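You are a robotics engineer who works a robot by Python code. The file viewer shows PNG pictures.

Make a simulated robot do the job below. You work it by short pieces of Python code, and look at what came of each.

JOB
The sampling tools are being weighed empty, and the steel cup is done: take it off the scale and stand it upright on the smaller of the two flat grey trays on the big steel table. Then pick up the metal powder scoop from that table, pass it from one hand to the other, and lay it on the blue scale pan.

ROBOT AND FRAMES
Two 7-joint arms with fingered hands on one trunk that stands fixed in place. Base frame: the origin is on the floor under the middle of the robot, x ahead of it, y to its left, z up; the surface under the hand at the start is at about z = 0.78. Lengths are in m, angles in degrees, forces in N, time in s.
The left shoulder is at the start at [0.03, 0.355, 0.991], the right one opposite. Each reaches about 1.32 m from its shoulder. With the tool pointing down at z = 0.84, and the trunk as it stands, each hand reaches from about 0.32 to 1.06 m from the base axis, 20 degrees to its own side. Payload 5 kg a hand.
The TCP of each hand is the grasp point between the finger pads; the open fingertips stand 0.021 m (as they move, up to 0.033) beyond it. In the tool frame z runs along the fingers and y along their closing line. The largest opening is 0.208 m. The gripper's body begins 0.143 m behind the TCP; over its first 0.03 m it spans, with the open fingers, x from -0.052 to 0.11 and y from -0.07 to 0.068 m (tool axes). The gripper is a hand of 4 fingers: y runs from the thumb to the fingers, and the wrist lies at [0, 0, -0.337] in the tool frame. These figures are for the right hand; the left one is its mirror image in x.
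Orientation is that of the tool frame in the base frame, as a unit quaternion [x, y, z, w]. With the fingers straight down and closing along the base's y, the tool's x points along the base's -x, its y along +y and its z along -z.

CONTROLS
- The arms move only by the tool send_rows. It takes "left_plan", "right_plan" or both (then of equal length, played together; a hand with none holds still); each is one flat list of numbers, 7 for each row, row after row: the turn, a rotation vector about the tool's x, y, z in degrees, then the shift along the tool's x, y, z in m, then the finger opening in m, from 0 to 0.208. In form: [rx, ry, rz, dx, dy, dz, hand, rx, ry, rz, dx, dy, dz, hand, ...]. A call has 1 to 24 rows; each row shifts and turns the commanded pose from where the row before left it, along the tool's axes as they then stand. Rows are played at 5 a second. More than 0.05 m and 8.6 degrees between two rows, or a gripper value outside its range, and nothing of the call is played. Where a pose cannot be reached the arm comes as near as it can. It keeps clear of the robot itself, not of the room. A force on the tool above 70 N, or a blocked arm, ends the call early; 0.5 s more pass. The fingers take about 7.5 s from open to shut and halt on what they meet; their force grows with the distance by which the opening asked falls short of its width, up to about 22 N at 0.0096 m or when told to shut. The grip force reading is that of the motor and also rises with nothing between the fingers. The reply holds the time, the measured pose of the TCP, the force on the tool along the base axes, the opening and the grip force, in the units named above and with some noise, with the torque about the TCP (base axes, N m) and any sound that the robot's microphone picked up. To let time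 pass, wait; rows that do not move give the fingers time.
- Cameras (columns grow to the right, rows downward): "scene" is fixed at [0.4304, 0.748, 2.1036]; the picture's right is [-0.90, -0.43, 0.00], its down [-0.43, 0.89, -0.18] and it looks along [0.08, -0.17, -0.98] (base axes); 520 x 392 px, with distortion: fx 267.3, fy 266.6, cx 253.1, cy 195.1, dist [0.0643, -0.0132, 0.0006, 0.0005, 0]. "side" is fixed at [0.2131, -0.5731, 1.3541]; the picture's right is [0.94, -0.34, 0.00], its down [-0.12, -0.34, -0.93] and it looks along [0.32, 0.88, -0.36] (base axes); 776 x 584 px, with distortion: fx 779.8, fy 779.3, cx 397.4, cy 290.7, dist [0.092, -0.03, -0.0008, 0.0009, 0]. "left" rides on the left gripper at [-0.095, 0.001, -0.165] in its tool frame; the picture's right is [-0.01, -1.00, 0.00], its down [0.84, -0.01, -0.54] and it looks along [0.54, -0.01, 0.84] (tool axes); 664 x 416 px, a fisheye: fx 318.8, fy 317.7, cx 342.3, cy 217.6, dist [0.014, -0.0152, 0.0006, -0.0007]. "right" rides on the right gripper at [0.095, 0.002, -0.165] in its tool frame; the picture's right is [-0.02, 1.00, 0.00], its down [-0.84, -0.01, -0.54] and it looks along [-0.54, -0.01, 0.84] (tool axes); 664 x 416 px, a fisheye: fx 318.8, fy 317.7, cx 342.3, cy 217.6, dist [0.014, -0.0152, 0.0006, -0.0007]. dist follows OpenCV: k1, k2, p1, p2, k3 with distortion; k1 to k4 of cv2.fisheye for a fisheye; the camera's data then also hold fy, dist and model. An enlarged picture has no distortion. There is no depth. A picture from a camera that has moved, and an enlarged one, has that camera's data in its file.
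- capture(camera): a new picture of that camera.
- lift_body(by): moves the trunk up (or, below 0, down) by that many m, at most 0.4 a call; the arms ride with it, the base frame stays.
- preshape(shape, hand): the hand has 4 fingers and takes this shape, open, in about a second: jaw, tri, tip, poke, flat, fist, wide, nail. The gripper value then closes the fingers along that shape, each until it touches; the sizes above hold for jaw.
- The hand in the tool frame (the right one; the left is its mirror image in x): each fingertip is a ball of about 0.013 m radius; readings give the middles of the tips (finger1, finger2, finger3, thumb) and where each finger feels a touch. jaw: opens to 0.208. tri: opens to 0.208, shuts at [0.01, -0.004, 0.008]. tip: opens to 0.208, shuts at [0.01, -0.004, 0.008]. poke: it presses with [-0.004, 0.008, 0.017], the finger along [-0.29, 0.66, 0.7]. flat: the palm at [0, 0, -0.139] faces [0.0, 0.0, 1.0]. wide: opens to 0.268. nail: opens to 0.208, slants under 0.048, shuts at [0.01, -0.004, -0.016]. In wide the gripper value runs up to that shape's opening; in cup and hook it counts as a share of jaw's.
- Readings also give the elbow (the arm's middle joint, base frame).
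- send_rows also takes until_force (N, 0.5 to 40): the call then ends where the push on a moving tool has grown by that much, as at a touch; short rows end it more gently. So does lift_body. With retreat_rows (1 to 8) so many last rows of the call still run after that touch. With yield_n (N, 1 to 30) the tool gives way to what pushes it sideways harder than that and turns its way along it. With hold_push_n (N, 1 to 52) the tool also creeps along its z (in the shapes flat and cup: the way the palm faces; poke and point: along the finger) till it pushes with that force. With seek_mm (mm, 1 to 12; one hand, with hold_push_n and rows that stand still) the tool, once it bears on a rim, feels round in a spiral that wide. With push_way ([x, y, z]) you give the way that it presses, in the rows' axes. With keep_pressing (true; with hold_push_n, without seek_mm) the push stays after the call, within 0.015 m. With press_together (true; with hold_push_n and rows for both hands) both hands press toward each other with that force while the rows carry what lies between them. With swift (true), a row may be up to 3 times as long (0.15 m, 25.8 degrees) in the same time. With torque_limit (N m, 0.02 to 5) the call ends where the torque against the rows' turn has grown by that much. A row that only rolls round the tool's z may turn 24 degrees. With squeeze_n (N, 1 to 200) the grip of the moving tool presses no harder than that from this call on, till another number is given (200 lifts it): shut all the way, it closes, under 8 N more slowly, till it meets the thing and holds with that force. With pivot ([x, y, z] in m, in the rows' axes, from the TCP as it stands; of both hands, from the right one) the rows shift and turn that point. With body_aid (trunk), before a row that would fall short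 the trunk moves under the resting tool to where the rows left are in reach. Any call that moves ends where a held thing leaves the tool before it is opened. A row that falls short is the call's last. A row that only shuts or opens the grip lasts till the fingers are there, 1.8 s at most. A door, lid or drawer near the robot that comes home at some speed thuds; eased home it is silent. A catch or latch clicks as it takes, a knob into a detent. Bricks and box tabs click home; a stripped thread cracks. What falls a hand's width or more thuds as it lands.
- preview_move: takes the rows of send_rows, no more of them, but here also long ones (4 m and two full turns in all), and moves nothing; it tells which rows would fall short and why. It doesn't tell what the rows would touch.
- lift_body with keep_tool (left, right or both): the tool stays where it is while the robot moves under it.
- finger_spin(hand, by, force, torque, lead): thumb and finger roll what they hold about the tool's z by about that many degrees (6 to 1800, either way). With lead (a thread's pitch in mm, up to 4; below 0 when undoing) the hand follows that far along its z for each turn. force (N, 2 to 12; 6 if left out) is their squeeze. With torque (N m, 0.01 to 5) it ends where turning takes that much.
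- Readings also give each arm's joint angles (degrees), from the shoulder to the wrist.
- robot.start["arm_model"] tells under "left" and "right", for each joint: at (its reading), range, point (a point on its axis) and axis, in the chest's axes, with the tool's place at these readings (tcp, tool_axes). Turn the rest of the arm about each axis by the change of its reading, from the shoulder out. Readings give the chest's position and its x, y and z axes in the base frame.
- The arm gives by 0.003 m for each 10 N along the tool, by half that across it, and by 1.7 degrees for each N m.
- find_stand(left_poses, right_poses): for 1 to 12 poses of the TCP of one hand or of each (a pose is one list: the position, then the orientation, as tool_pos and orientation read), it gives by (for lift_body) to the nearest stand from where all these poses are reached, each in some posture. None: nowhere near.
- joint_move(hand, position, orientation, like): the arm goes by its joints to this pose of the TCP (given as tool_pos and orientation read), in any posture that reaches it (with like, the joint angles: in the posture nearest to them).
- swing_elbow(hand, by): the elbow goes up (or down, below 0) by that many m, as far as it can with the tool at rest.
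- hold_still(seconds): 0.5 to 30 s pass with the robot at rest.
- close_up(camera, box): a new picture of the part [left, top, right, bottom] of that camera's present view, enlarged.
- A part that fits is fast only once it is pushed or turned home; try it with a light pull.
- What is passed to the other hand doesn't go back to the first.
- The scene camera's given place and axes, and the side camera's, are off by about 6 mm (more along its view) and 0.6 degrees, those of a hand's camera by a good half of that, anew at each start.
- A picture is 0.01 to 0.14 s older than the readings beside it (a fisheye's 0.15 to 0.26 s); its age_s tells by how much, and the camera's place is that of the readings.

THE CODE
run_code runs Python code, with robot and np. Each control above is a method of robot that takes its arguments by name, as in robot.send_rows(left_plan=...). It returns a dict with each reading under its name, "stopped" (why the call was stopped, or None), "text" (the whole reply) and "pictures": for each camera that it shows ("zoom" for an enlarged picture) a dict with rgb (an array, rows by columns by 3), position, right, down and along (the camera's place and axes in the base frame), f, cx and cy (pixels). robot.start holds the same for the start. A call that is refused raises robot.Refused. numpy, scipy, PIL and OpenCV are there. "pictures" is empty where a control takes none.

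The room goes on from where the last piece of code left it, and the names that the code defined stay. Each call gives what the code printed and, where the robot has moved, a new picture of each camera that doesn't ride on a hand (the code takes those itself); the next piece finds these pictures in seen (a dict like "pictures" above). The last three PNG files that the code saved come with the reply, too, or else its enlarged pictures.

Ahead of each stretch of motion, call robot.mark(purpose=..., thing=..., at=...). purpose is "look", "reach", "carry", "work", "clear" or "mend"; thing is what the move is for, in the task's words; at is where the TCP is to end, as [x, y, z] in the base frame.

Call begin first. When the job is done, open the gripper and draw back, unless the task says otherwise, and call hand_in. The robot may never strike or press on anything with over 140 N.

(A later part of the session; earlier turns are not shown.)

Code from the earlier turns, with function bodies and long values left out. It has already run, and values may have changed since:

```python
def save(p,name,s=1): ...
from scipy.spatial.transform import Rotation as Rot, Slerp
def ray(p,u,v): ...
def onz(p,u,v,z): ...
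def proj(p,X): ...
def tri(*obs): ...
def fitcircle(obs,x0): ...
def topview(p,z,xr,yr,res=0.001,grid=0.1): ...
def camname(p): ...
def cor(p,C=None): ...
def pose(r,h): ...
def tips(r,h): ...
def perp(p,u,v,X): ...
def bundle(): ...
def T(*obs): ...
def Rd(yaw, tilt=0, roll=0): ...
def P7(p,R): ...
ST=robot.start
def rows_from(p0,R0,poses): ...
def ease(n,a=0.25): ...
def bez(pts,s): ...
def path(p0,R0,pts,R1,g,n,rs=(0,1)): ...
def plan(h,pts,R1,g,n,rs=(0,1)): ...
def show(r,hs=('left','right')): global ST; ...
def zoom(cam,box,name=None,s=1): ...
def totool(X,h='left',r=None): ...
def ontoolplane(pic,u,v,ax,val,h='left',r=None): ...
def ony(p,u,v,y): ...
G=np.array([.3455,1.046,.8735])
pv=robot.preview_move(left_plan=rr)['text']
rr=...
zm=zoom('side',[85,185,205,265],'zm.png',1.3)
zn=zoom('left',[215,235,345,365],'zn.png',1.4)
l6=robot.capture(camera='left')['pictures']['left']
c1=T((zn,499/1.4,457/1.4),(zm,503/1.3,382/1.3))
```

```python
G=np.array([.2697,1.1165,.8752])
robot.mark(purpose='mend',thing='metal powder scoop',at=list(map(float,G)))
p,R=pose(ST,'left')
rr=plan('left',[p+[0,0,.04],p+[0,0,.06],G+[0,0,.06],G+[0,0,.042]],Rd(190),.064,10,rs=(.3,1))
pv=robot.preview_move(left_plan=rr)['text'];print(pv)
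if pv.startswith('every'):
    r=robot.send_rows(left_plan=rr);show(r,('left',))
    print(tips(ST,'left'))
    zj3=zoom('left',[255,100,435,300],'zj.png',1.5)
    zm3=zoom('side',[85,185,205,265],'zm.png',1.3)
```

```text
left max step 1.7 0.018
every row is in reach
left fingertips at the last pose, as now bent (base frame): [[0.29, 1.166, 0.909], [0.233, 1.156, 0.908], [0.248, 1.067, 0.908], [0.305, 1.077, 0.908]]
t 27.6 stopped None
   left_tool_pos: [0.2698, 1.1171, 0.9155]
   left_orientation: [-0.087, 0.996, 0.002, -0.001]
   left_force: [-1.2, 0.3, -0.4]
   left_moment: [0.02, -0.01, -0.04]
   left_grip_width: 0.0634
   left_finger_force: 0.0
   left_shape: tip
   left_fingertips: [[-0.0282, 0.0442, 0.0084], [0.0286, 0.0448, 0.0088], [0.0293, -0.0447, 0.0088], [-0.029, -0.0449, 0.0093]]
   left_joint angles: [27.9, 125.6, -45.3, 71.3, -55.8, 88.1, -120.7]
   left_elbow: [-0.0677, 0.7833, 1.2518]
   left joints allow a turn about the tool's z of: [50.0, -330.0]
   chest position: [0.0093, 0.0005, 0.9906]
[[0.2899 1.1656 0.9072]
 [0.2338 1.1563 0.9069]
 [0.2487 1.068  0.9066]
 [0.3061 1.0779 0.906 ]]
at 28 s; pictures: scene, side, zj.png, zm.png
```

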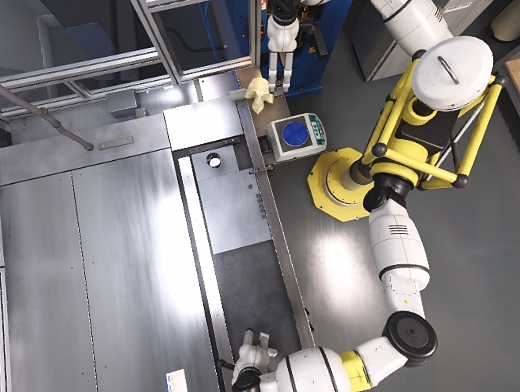

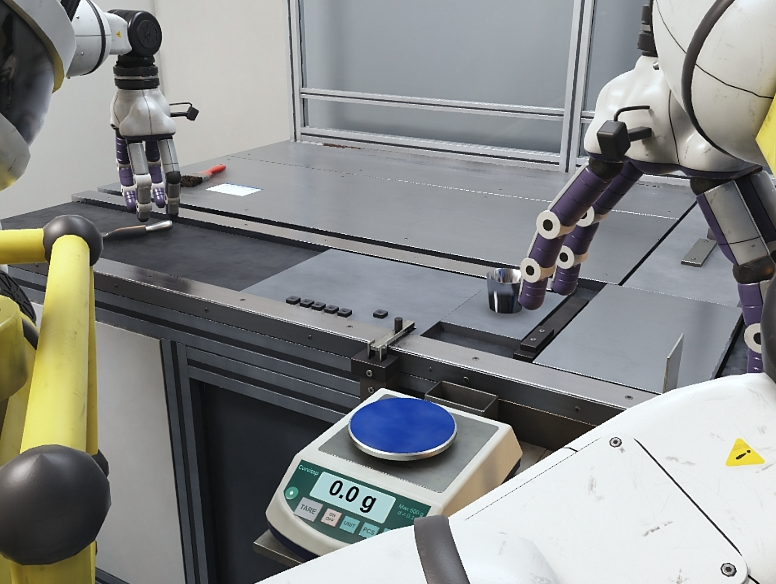

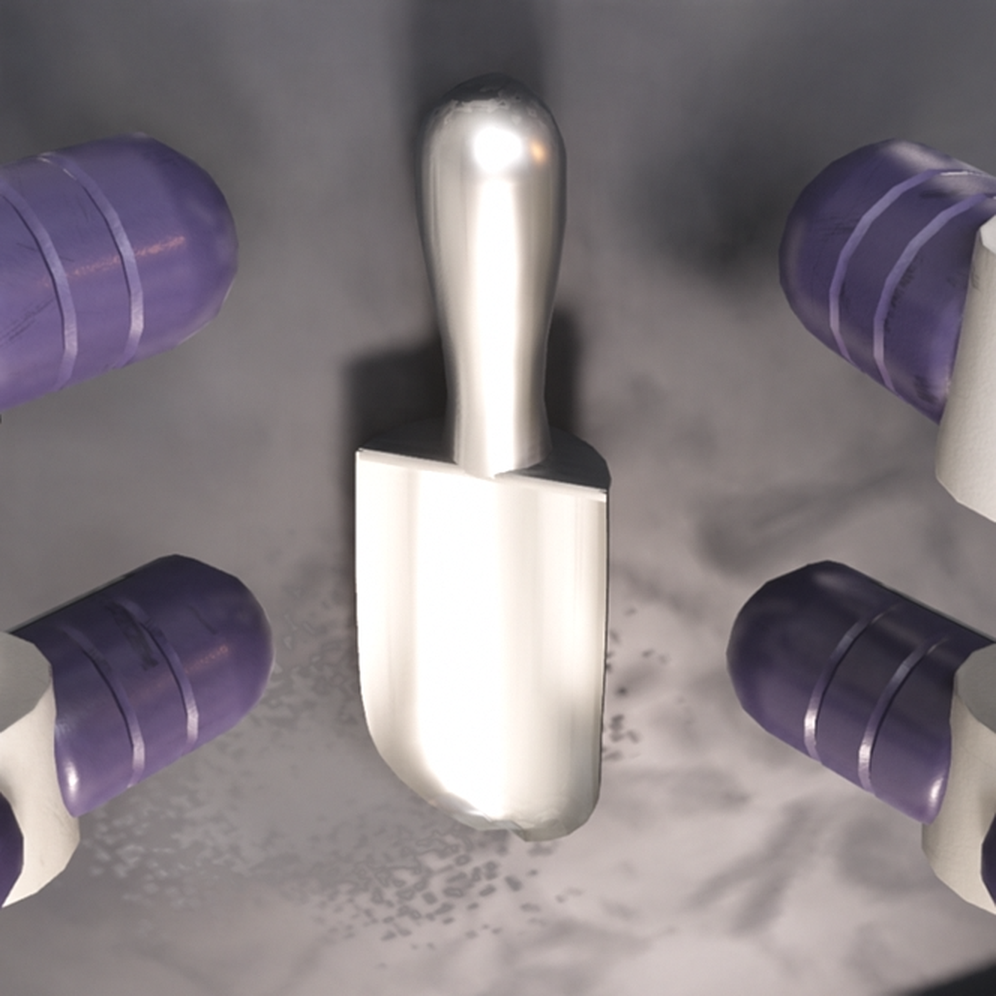

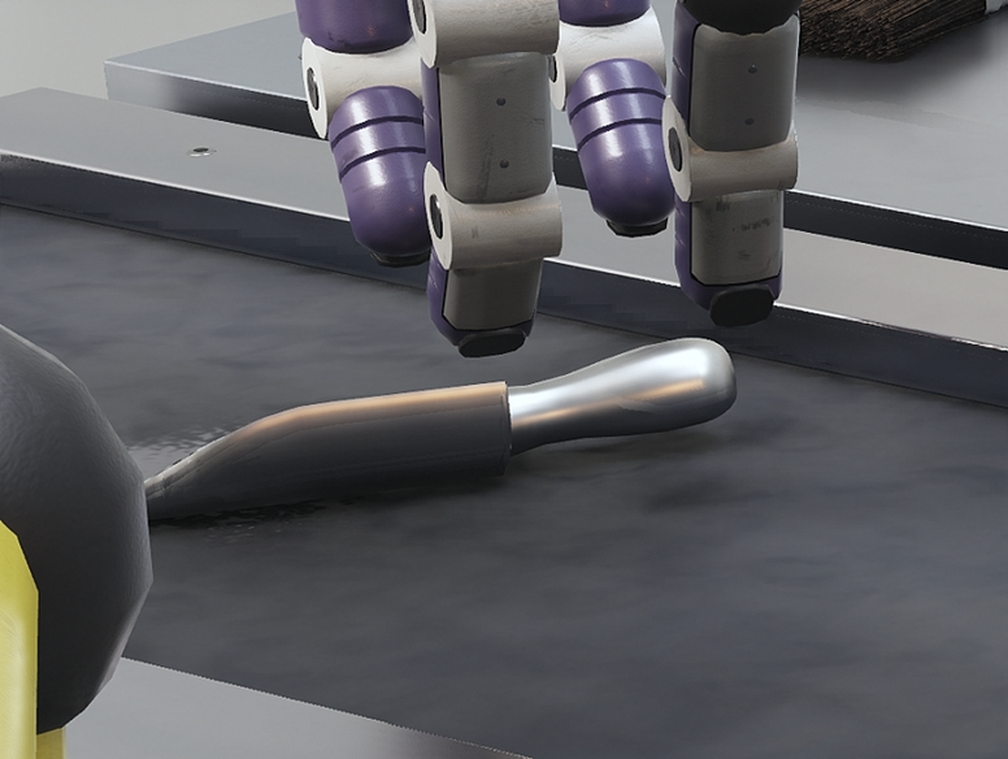

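```python
kn=onz(cor(zj3),493/1.5,170/1.5,.8663);a=onz(cor(zj3),608/1.5,491/1.5,.878);b=onz(cor(zj3),357/1.5,449/1.5,.8635)
print(totool(kn),totool(a),totool(b),T((zj3,608/1.5,491/1.5),(zm3,503/1.3,382/1.3)))
p,R=pose(ST,'left')
kt=totool(kn)
G=p+R.apply([kt[0]+.0285,kt[1],0]);G[2]=.8752;print(G)
if np.linalg.norm(G[:2]-p[:2])<.008:
    robot.mark(purpose='reach',thing='metal powder scoop',at=list(map(float,G)))
    rr=rows_from(p,R,[(G+[0,0,dz],Rd(190),.064) for dz in (.03,.02,.011,.005,.002,0)])
    r=robot.send_rows(left_plan=rr,until_force=4);show(r,('left',))
    print(tips(ST,'left'))
    zj4=zoom('left',[255,110,435,330],'zj.png',1.5)
    zm4=zoom('side',[85,185,205,265],'zm.png',1.3)
```

```text
[-0.0248  0.0018  0.0492] [ 0.0217 -0.0168  0.0375] [0.0224 0.0234 0.0521] (array([0.2507, 1.0971, 0.8785]), [0.0007, 0.0007])
[0.2659 1.1182 0.8752]
t 29.9 stopped None
   left_tool_pos: [0.2656, 1.1177, 0.8775]
   left_orientation: [-0.087, 0.996, 0.002, -0.002]
   left_force: [0.8, -0.5, -0.3]
   left_moment: [0.03, -0.03, 0.02]
   left_grip_width: 0.0634
   left_finger_force: 0.1
   left_shape: tip
   left_fingertips: [[-0.0282, 0.0442, 0.0084], [0.0286, 0.0448, 0.0088], [0.0293, -0.0447, 0.0088], [-0.029, -0.0449, 0.0093]]
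   left_joint angles: [29.5, 124.9, -49.2, 74.0, -56.3, 84.3, -120.1]
   left_elbow: [-0.072, 0.7876, 1.2429]
   left joints allow a turn about the tool's z of: [50.0, -340.0]
   chest position: [0.0097, -0.0005, 0.9918]
[[0.2857 1.1662 0.8692]
 [0.2296 1.1569 0.869 ]
 [0.2445 1.0686 0.8686]
 [0.3019 1.0785 0.8679]]
at 30 s; pictures: scene, side, zj.png, zm.png
```

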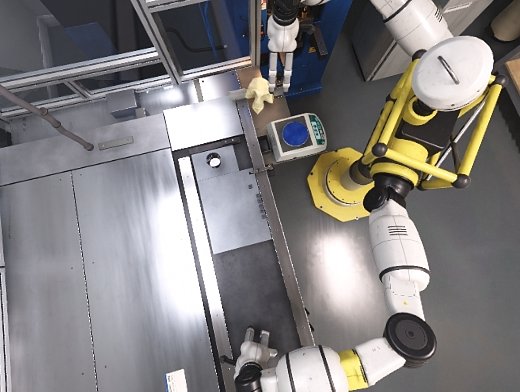

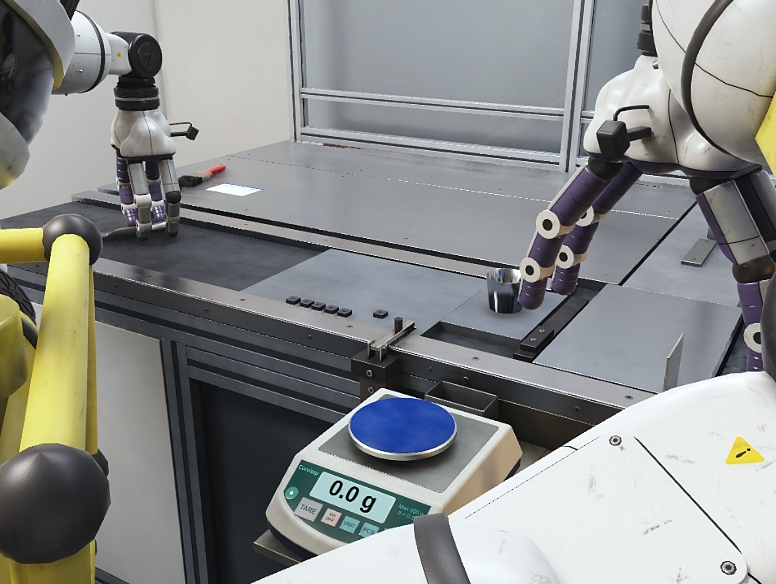

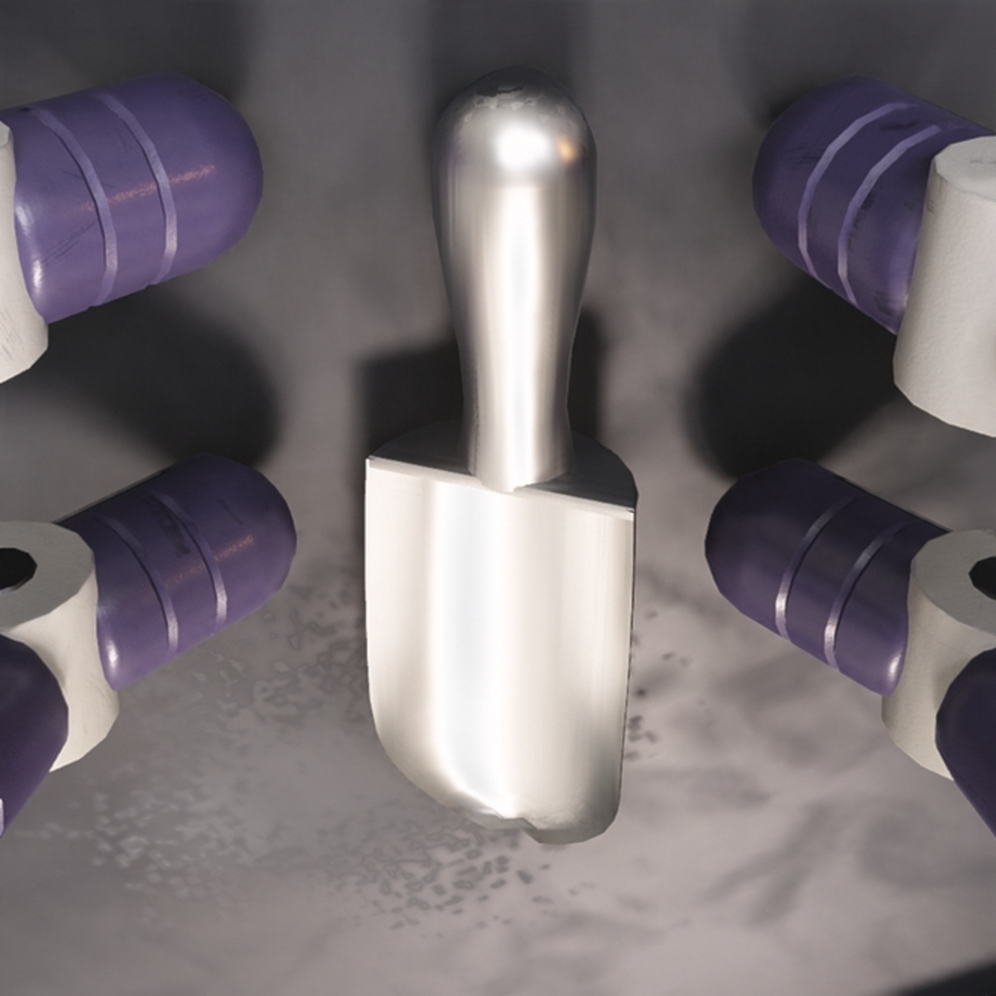

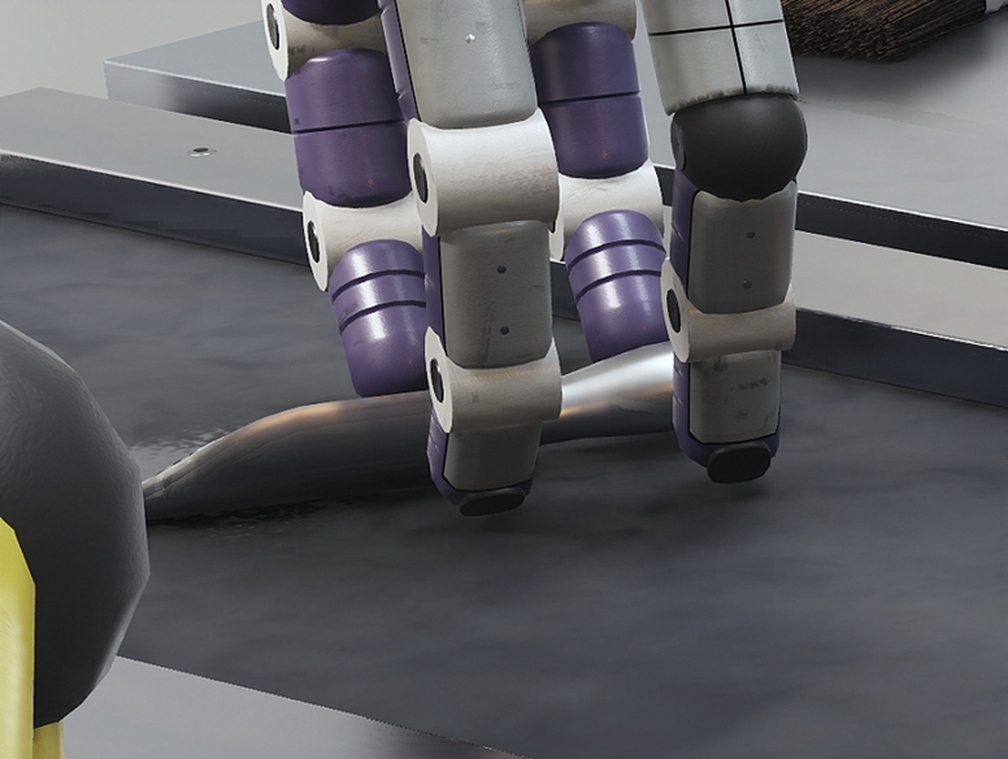

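```python
r=robot.send_rows(left_plan=[0,0,0,-.002,0,.0022,.064]+[0,0,0,0,0,0,0.0]*2,squeeze_n=10);show(r,('left',))
zj4=zoom('left',[255,110,435,330],'zj.png',1.5)
zm4=zoom('side',[85,185,205,265],'zm.png',1.3)
```

```text
t 32.6 stopped None
   left_tool_pos: [0.2668, 1.1171, 0.8775]
   left_orientation: [-0.088, 0.996, -0.001, -0.003]
   left_force: [-0.5, 0.8, 4.4]
   left_mean force: [-0.02, 0.16, 3.05]
   left_moment: [0.02, 0.12, -0.03]
   left_grip_width: 0.0239
   left_finger_force: 9.9
   left_shape: tip
   left_fingertips: [[-0.0286, 0.0233, 0.0091], [0.0288, 0.025, 0.0064], [0.0289, -0.0254, 0.0061], [-0.0291, -0.0189, 0.0069]]
   left_touch: [[-0.0286, 0.0131, 0.0089], [0.0323, 0.0229, 0.0191], [0.0295, -0.0138, 0.0071], [-0.0289, -0.0083, 0.0074]]
   left_joint angles: [29.3, 124.5, -48.8, 73.4, -56.1, 84.7, -120.4]
   left_elbow: [-0.0712, 0.7917, 1.2389]
   left joints allow a turn about the tool's z of: [50.0, -340.0]
   chest position: [0.0096, -0.0007, 0.9918]
at 33 s; pictures: scene, side, zj.png, zm.png
```

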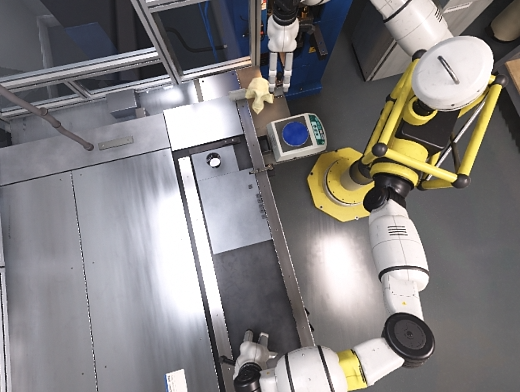

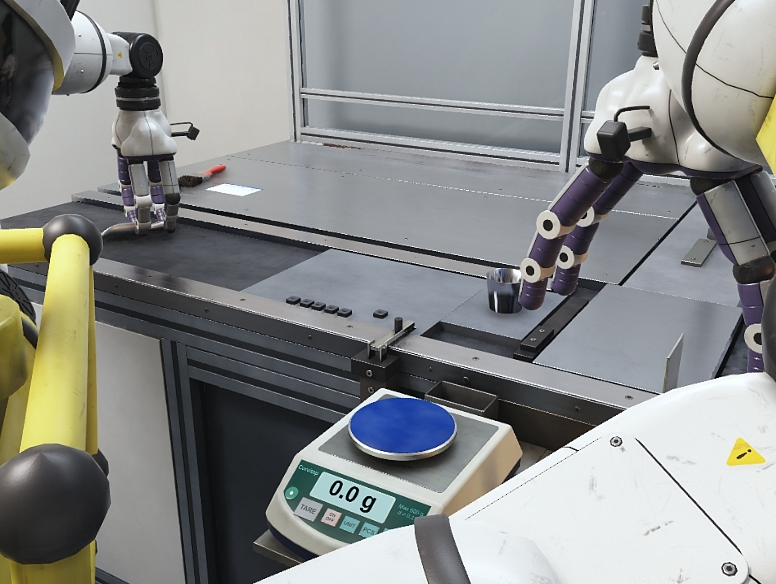

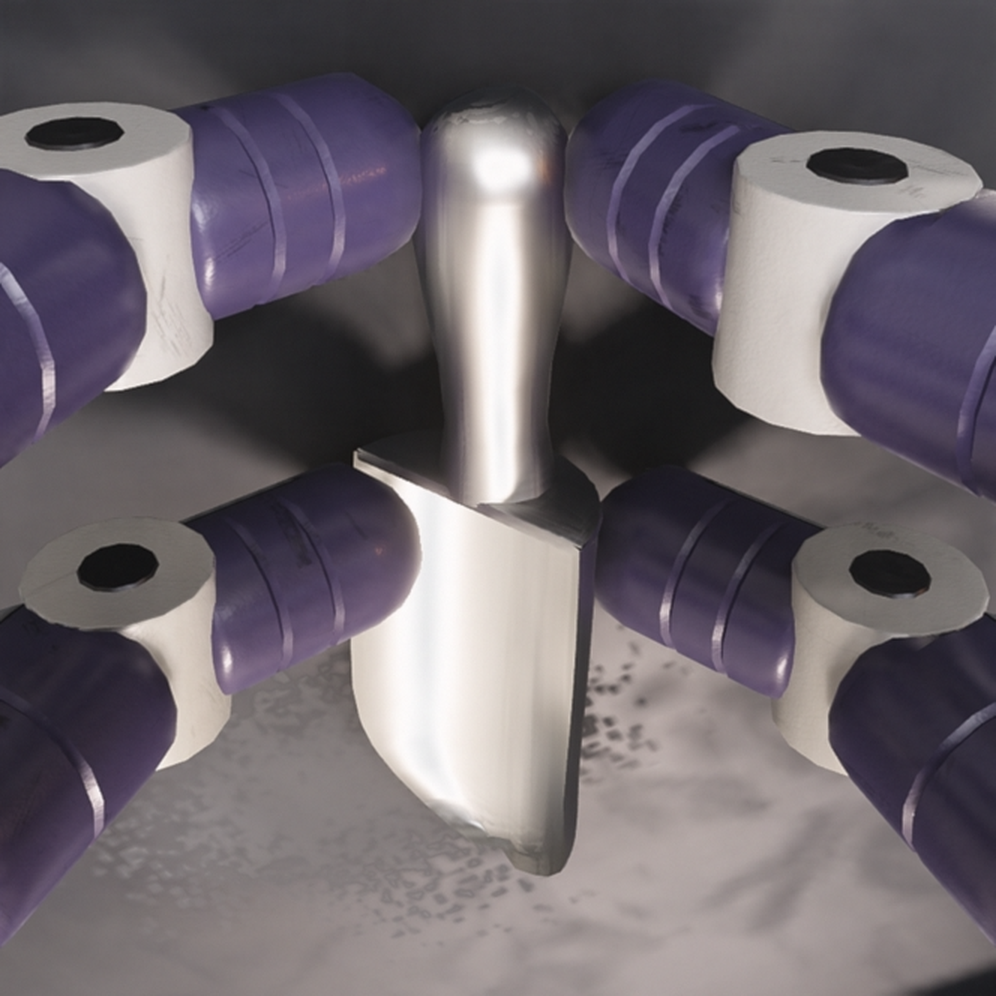

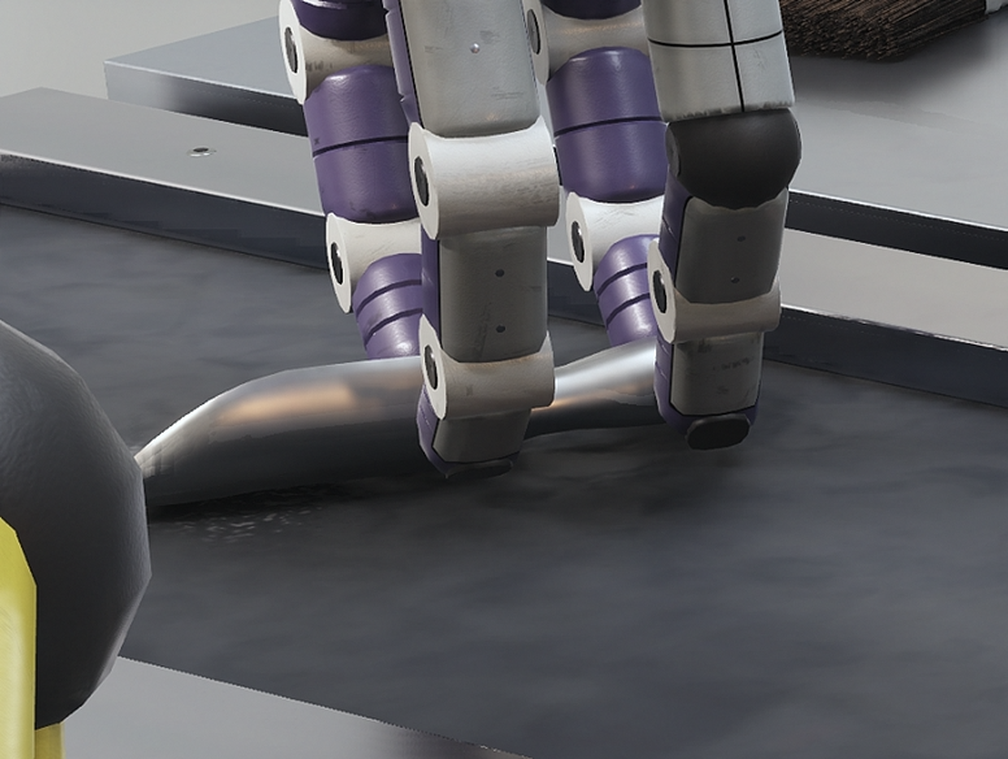

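```python
robot.mark(purpose='mend',thing='metal powder scoop',at=[.267,1.116,.874])
r=robot.send_rows(left_plan=[0,0,0,0,0,0,.058]);show(r,('left',))
zj4=zoom('left',[255,110,435,330],'zj.png',1.5)
zm4=zoom('side',[85,185,205,265],'zm.png',1.3)
```

```text
t 34.3 stopped None
   left_tool_pos: [0.2669, 1.117, 0.8775]
   left_orientation: [-0.088, 0.996, -0.001, -0.002]
   left_force: [0.1, -0.3, 0.6]
   left_mean force: [0.12, 0.1, 0.54]
   left_moment: [-0.02, -0.01, -0.01]
   left_grip_width: 0.0586
   left_finger_force: 0.1
   left_shape: tip
   left_fingertips: [[-0.0293, 0.0424, 0.008], [0.0291, 0.0432, 0.0082], [0.0289, -0.0418, 0.0082], [-0.0284, -0.0404, 0.008]]
   left_joint angles: [29.5, 124.6, -48.9, 73.4, -56.1, 84.7, -120.4]
   left_elbow: [-0.0712, 0.7917, 1.2389]
   left joints allow a turn about the tool's z of: [50.0, -340.0]
   chest position: [0.0097, -0.0005, 0.9917]
at 34 s; pictures: scene, side, zj.png, zm.png
```

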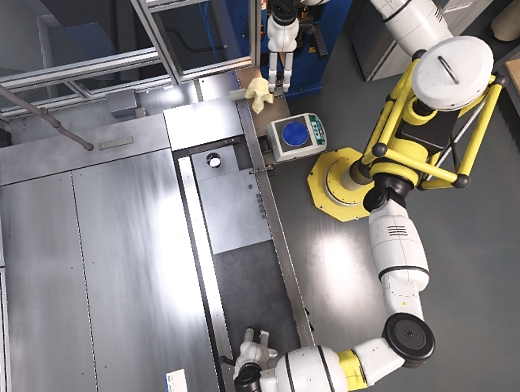

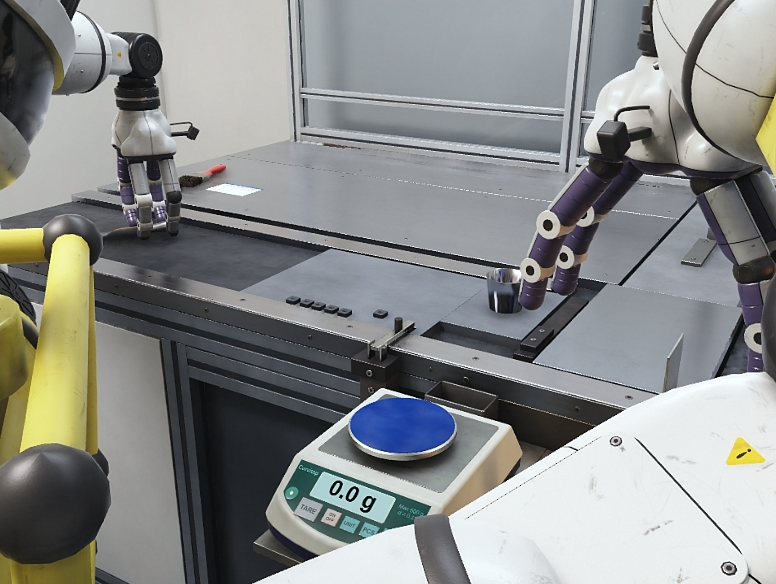

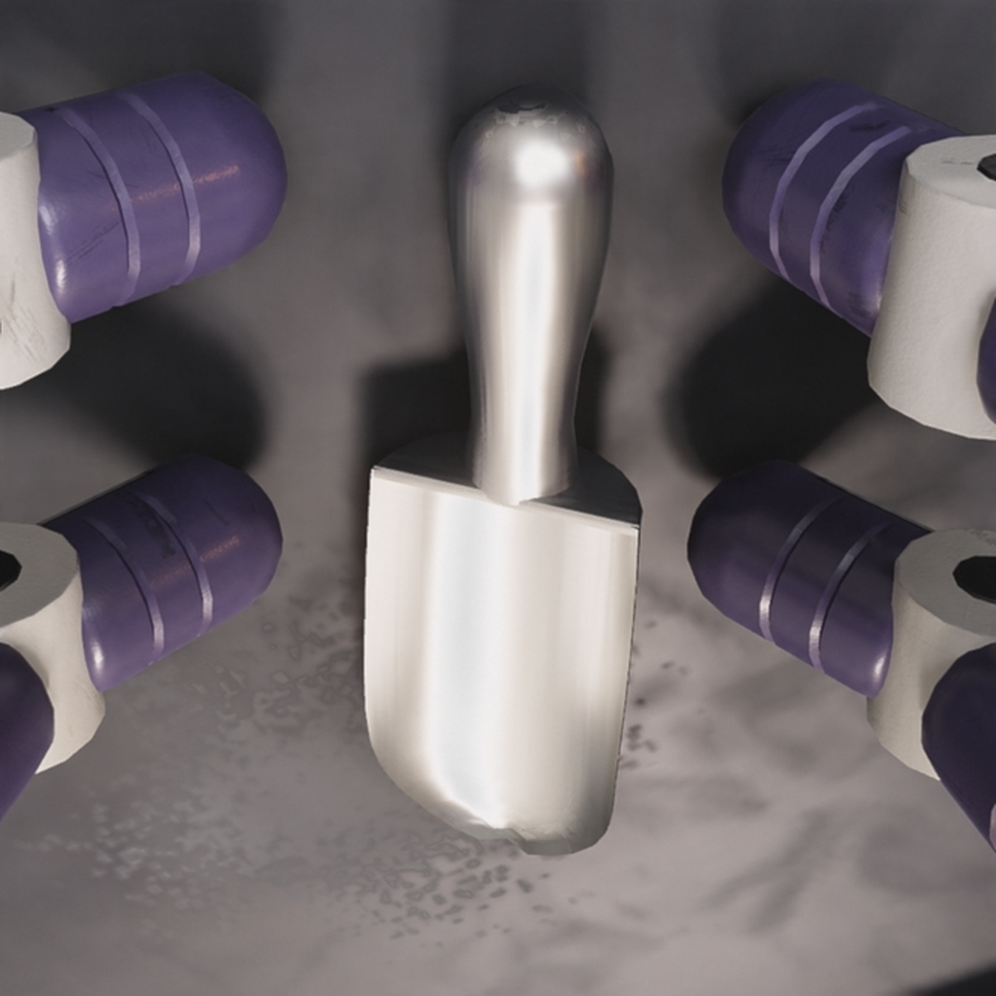

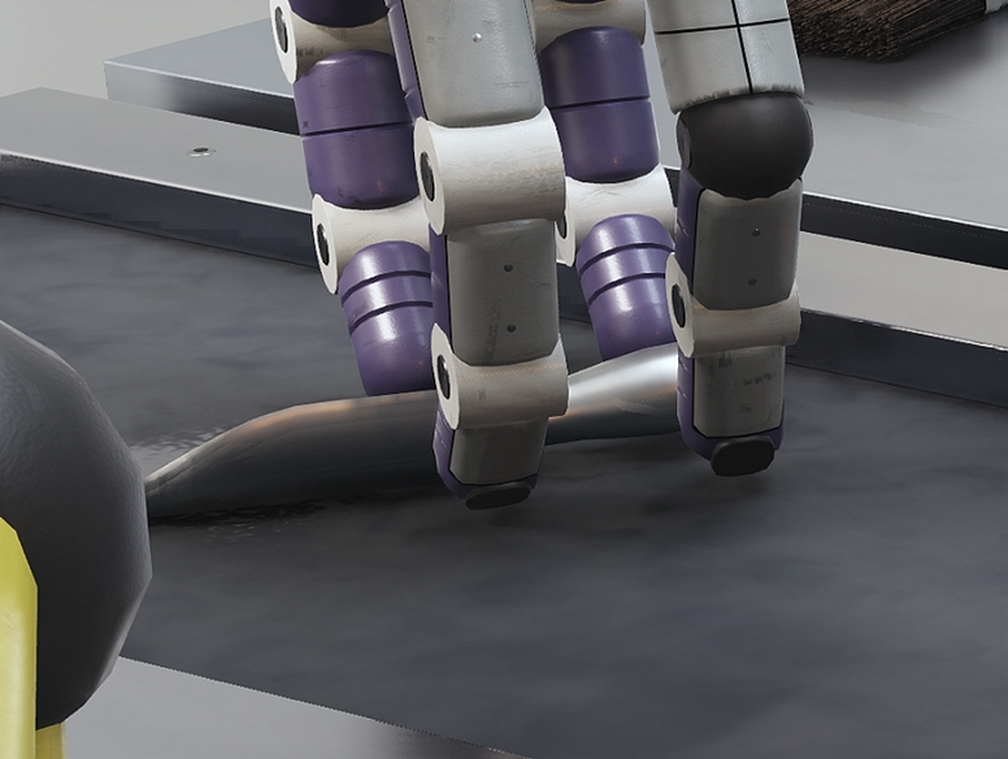

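```python
r=robot.send_rows(left_plan=[0,0,0,.0005,-.0045,.0015,.058]+[0,0,0,0,0,.0012,.058]*4,until_force=2.5);show(r,('left',))
print(tips(ST,'left'))
zj4=zoom('left',[255,110,435,330],'zj.png',1.5)
```

```text
t 35.4 stopped stopped in row 3 (left hand): the force on the tool changed by as much as was asked; the commanded pose now lies on the row's line, as far along as the tool got
   left_tool_pos: [0.2665, 1.1153, 0.8735]
   left_orientation: [-0.087, 0.996, -0.001, -0.001]
   left_force: [-0.5, -0.4, 0.3]
   left_moment: [0.04, 0.03, 0.01]
   left_grip_width: 0.0596
   left_finger_force: 0.1
   left_shape: tip
   left_fingertips: [[-0.0293, 0.0424, 0.008], [0.0288, 0.0428, 0.0085], [0.0289, -0.0418, 0.0082], [-0.0293, -0.0421, 0.0085]]
   left_touch: [[-0.0328, 0.0413, 0.0227], -, -, -]
   left_joint angles: [29.8, 124.8, -49.4, 74.4, -56.1, 84.2, -119.9]
   left_elbow: [-0.0731, 0.7909, 1.238]
   left joints allow a turn about the tool's z of: [60.0, -330.0]
   chest position: [0.0097, -0.0005, 0.9917]
   stopped in row 3 (left hand): the force on the tool changed by as much as was asked; the commanded pose now lies on the row's line, as far along as the tool got
[[0.288  1.1621 0.8654]
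 [0.2307 1.1524 0.865 ]
 [0.2453 1.0691 0.8654]
 [0.3026 1.0789 0.865 ]]
at 35 s; pictures: scene, side, zj.png
```

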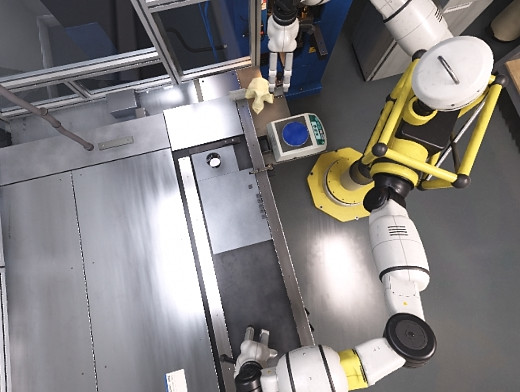

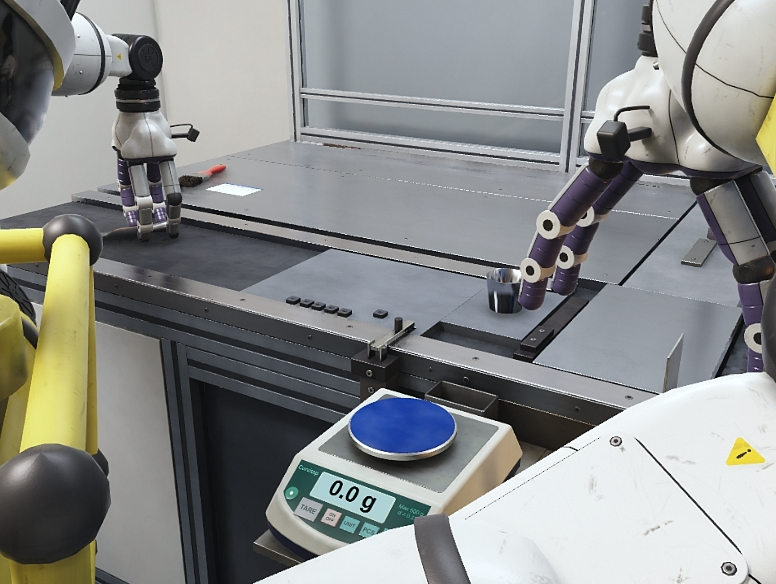

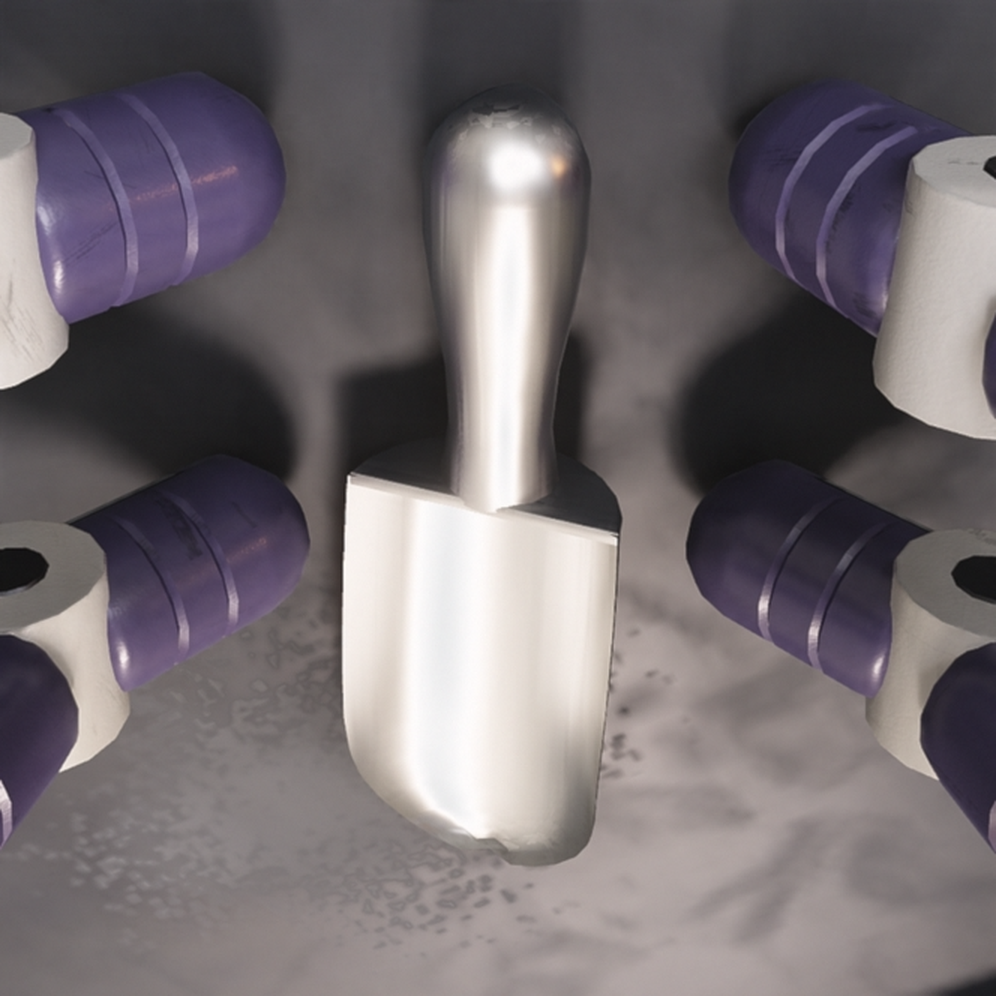

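```python
robot.mark(purpose='reach',thing='metal powder scoop',at=[.2665,1.1153,.8735])
r=robot.send_rows(left_plan=[0,0,0,0,0,0,0.0]*2,squeeze_n=8);show(r,('left',))
zj4=zoom('left',[255,110,435,330],'zj.png',1.5)
zm4=zoom('side',[85,185,205,265],'zm.png',1.3)
```

```text
t 37.8 stopped None
   left_tool_pos: [0.2683, 1.1142, 0.874]
   left_orientation: [-0.087, 0.996, -0.001, -0.001]
   left_force: [0.3, -0.8, 0.2]
   left_mean force: [-0.11, 0.03, 0.15]
   left_moment: [0.0, -0.01, 0.0]
   left_grip_width: 0.0281
   left_finger_force: 7.9
   left_shape: tip
   left_fingertips: [[-0.0294, 0.0231, 0.0085], [0.0295, 0.036, 0.0084], [0.0287, -0.0259, 0.0074], [-0.0285, -0.0216, 0.0065]]
   left_touch: [[-0.0288, 0.0131, 0.0072], [0.0304, 0.0258, 0.0095], [0.0285, -0.0161, 0.0053], [-0.0294, -0.0099, 0.006]]
   left_joint angles: [29.8, 124.8, -49.4, 74.5, -56.1, 84.1, -119.8]
   left_elbow: [-0.0731, 0.7909, 1.238]
   left joints allow a turn about the tool's z of: [60.0, -330.0]
   chest position: [0.0097, -0.0005, 0.9917]
at 38 s; pictures: scene, side, zj.png, zm.png
```

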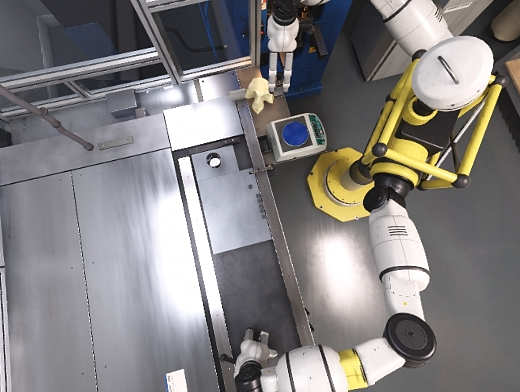

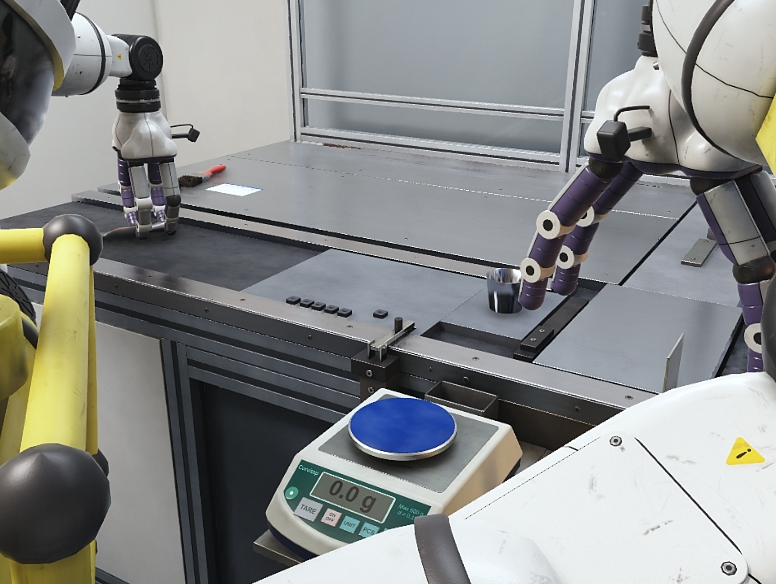

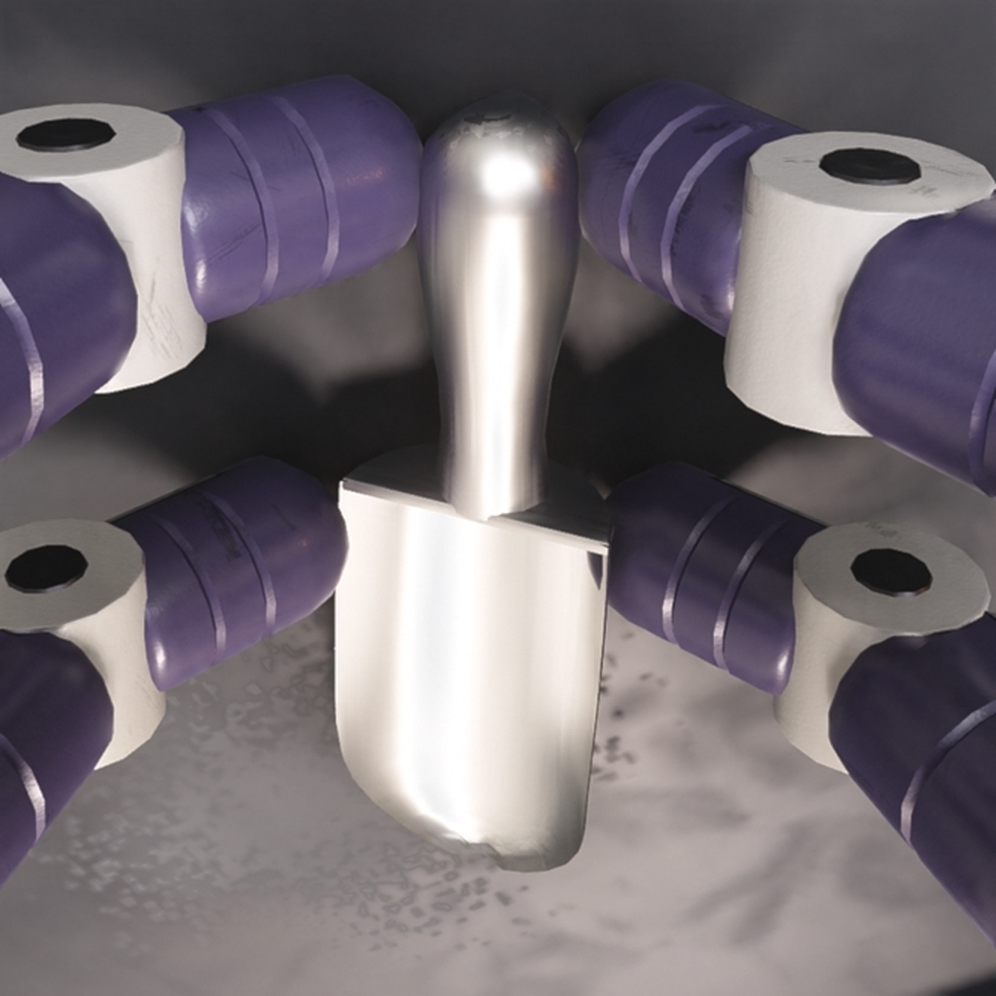

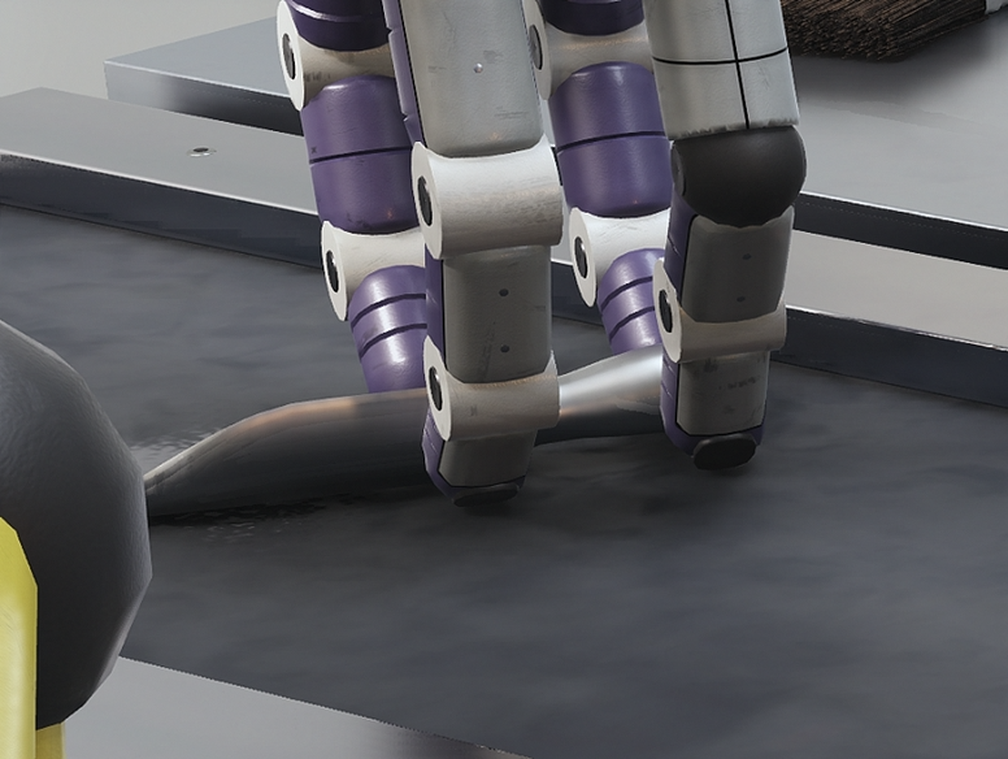

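```python
PAN=np.array([.4885,.1739,.8755])
YAW=310;ex=np.array([np.cos(np.radians(YAW)),np.sin(np.radians(YAW)),0])
HL=PAN-ex*.029;HL[2]=.985
robot.mark(purpose='carry',thing='metal powder scoop',at=list(map(float,HL)))
p,R=pose(ST,'left')
rr=plan('left',[p+[0,0,.05],p+[.015,-.03,.09]],Rd(190),0.0,7)
r=robot.send_rows(left_plan=rr);show(r,('left',))
zj5=zoom('left',[255,110,435,330],'zj.png',1.5)
zm5=zoom('side',[85,150,205,230],'zm.png',1.3)
S0=np.array([.0185,.0055,.003]);RS=Rot.from_euler('z',1.5,degrees=True)*Rot.from_euler('x',22,degrees=True)
def rightpose(pL,RL,xs=.051,zs=.004,th=18,back=0,out=0):
    pS=pL+RL.apply(S0);R_=RL*RS;RR=R_*Rot.from_euler('y',-th,degrees=True)
    return pS+R_.apply([xs+out,0,zs])-RR.apply([-.029,0,.008+back]),RR
pl,Rl=pose(ST,'left');pr,Rr=pose(ST,'right')
a,RR=rightpose(HL,Rd(YAW),back=.04,out=.025);b,_=rightpose(HL,Rd(YAW));print(a,b)
print(robot.preview_move(left_plan=rows_from(pl,Rl,[([.45,.65,1.0],Rd(250),0),(HL,Rd(YAW),0),(HL,Rd(YAW),0)]),right_plan=rows_from(pr,Rr,[((pr+a)/2,Rd(240),.075),(a,RR,.075),(b,RR,.075)]))['text'])
```

```text
left max step 0.0 0.017
t 39.5 stopped None
   left_tool_pos: [0.2837, 1.0826, 0.9641]
   left_orientation: [-0.087, 0.996, 0.002, -0.001]
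   left_force: [0.1, 0.4, -1.8]
   left_moment: [-0.01, -0.06, 0.02]
   left_grip_width: 0.0277
   left_finger_force: 7.8
   left_shape: tip
   left_fingertips: [[-0.0294, 0.0231, 0.0085], [0.0295, 0.036, 0.0084], [0.0291, -0.0263, 0.0081], [-0.0285, -0.0216, 0.0065]]
   left_touch: [[-0.0286, 0.0135, 0.0067], [0.0294, 0.0266, 0.0092], [0.0299, -0.0163, 0.005], [-0.0289, -0.0095, 0.0051]]
   left_joint angles: [26.9, 128.6, -41.2, 73.6, -54.2, 90.6, -118.0]
   left_elbow: [-0.068, 0.7691, 1.2721]
   left joints allow a turn about the tool's z of: [60.0, -310.0]
   chest position: [0.0097, -0.0005, 0.9917]
[0.5417 0.0781 1.0123] [0.5296 0.1162 0.977 ]
every row is in reach
left fingertips at the last pose, as now bent (base frame): [[0.431, 0.204, 0.977], [0.459, 0.151, 0.977], [0.506, 0.191, 0.977], [0.465, 0.232, 0.978]]
right fingertips at the last pose, as now bent (base frame): [[0.465, 0.034, 0.917], [0.425, 0.073, 0.933], [0.594, 0.207, 1.02], [0.634, 0.168, 1.005]]
at 40 s; pictures: scene, side, zj.png, zm.png
```

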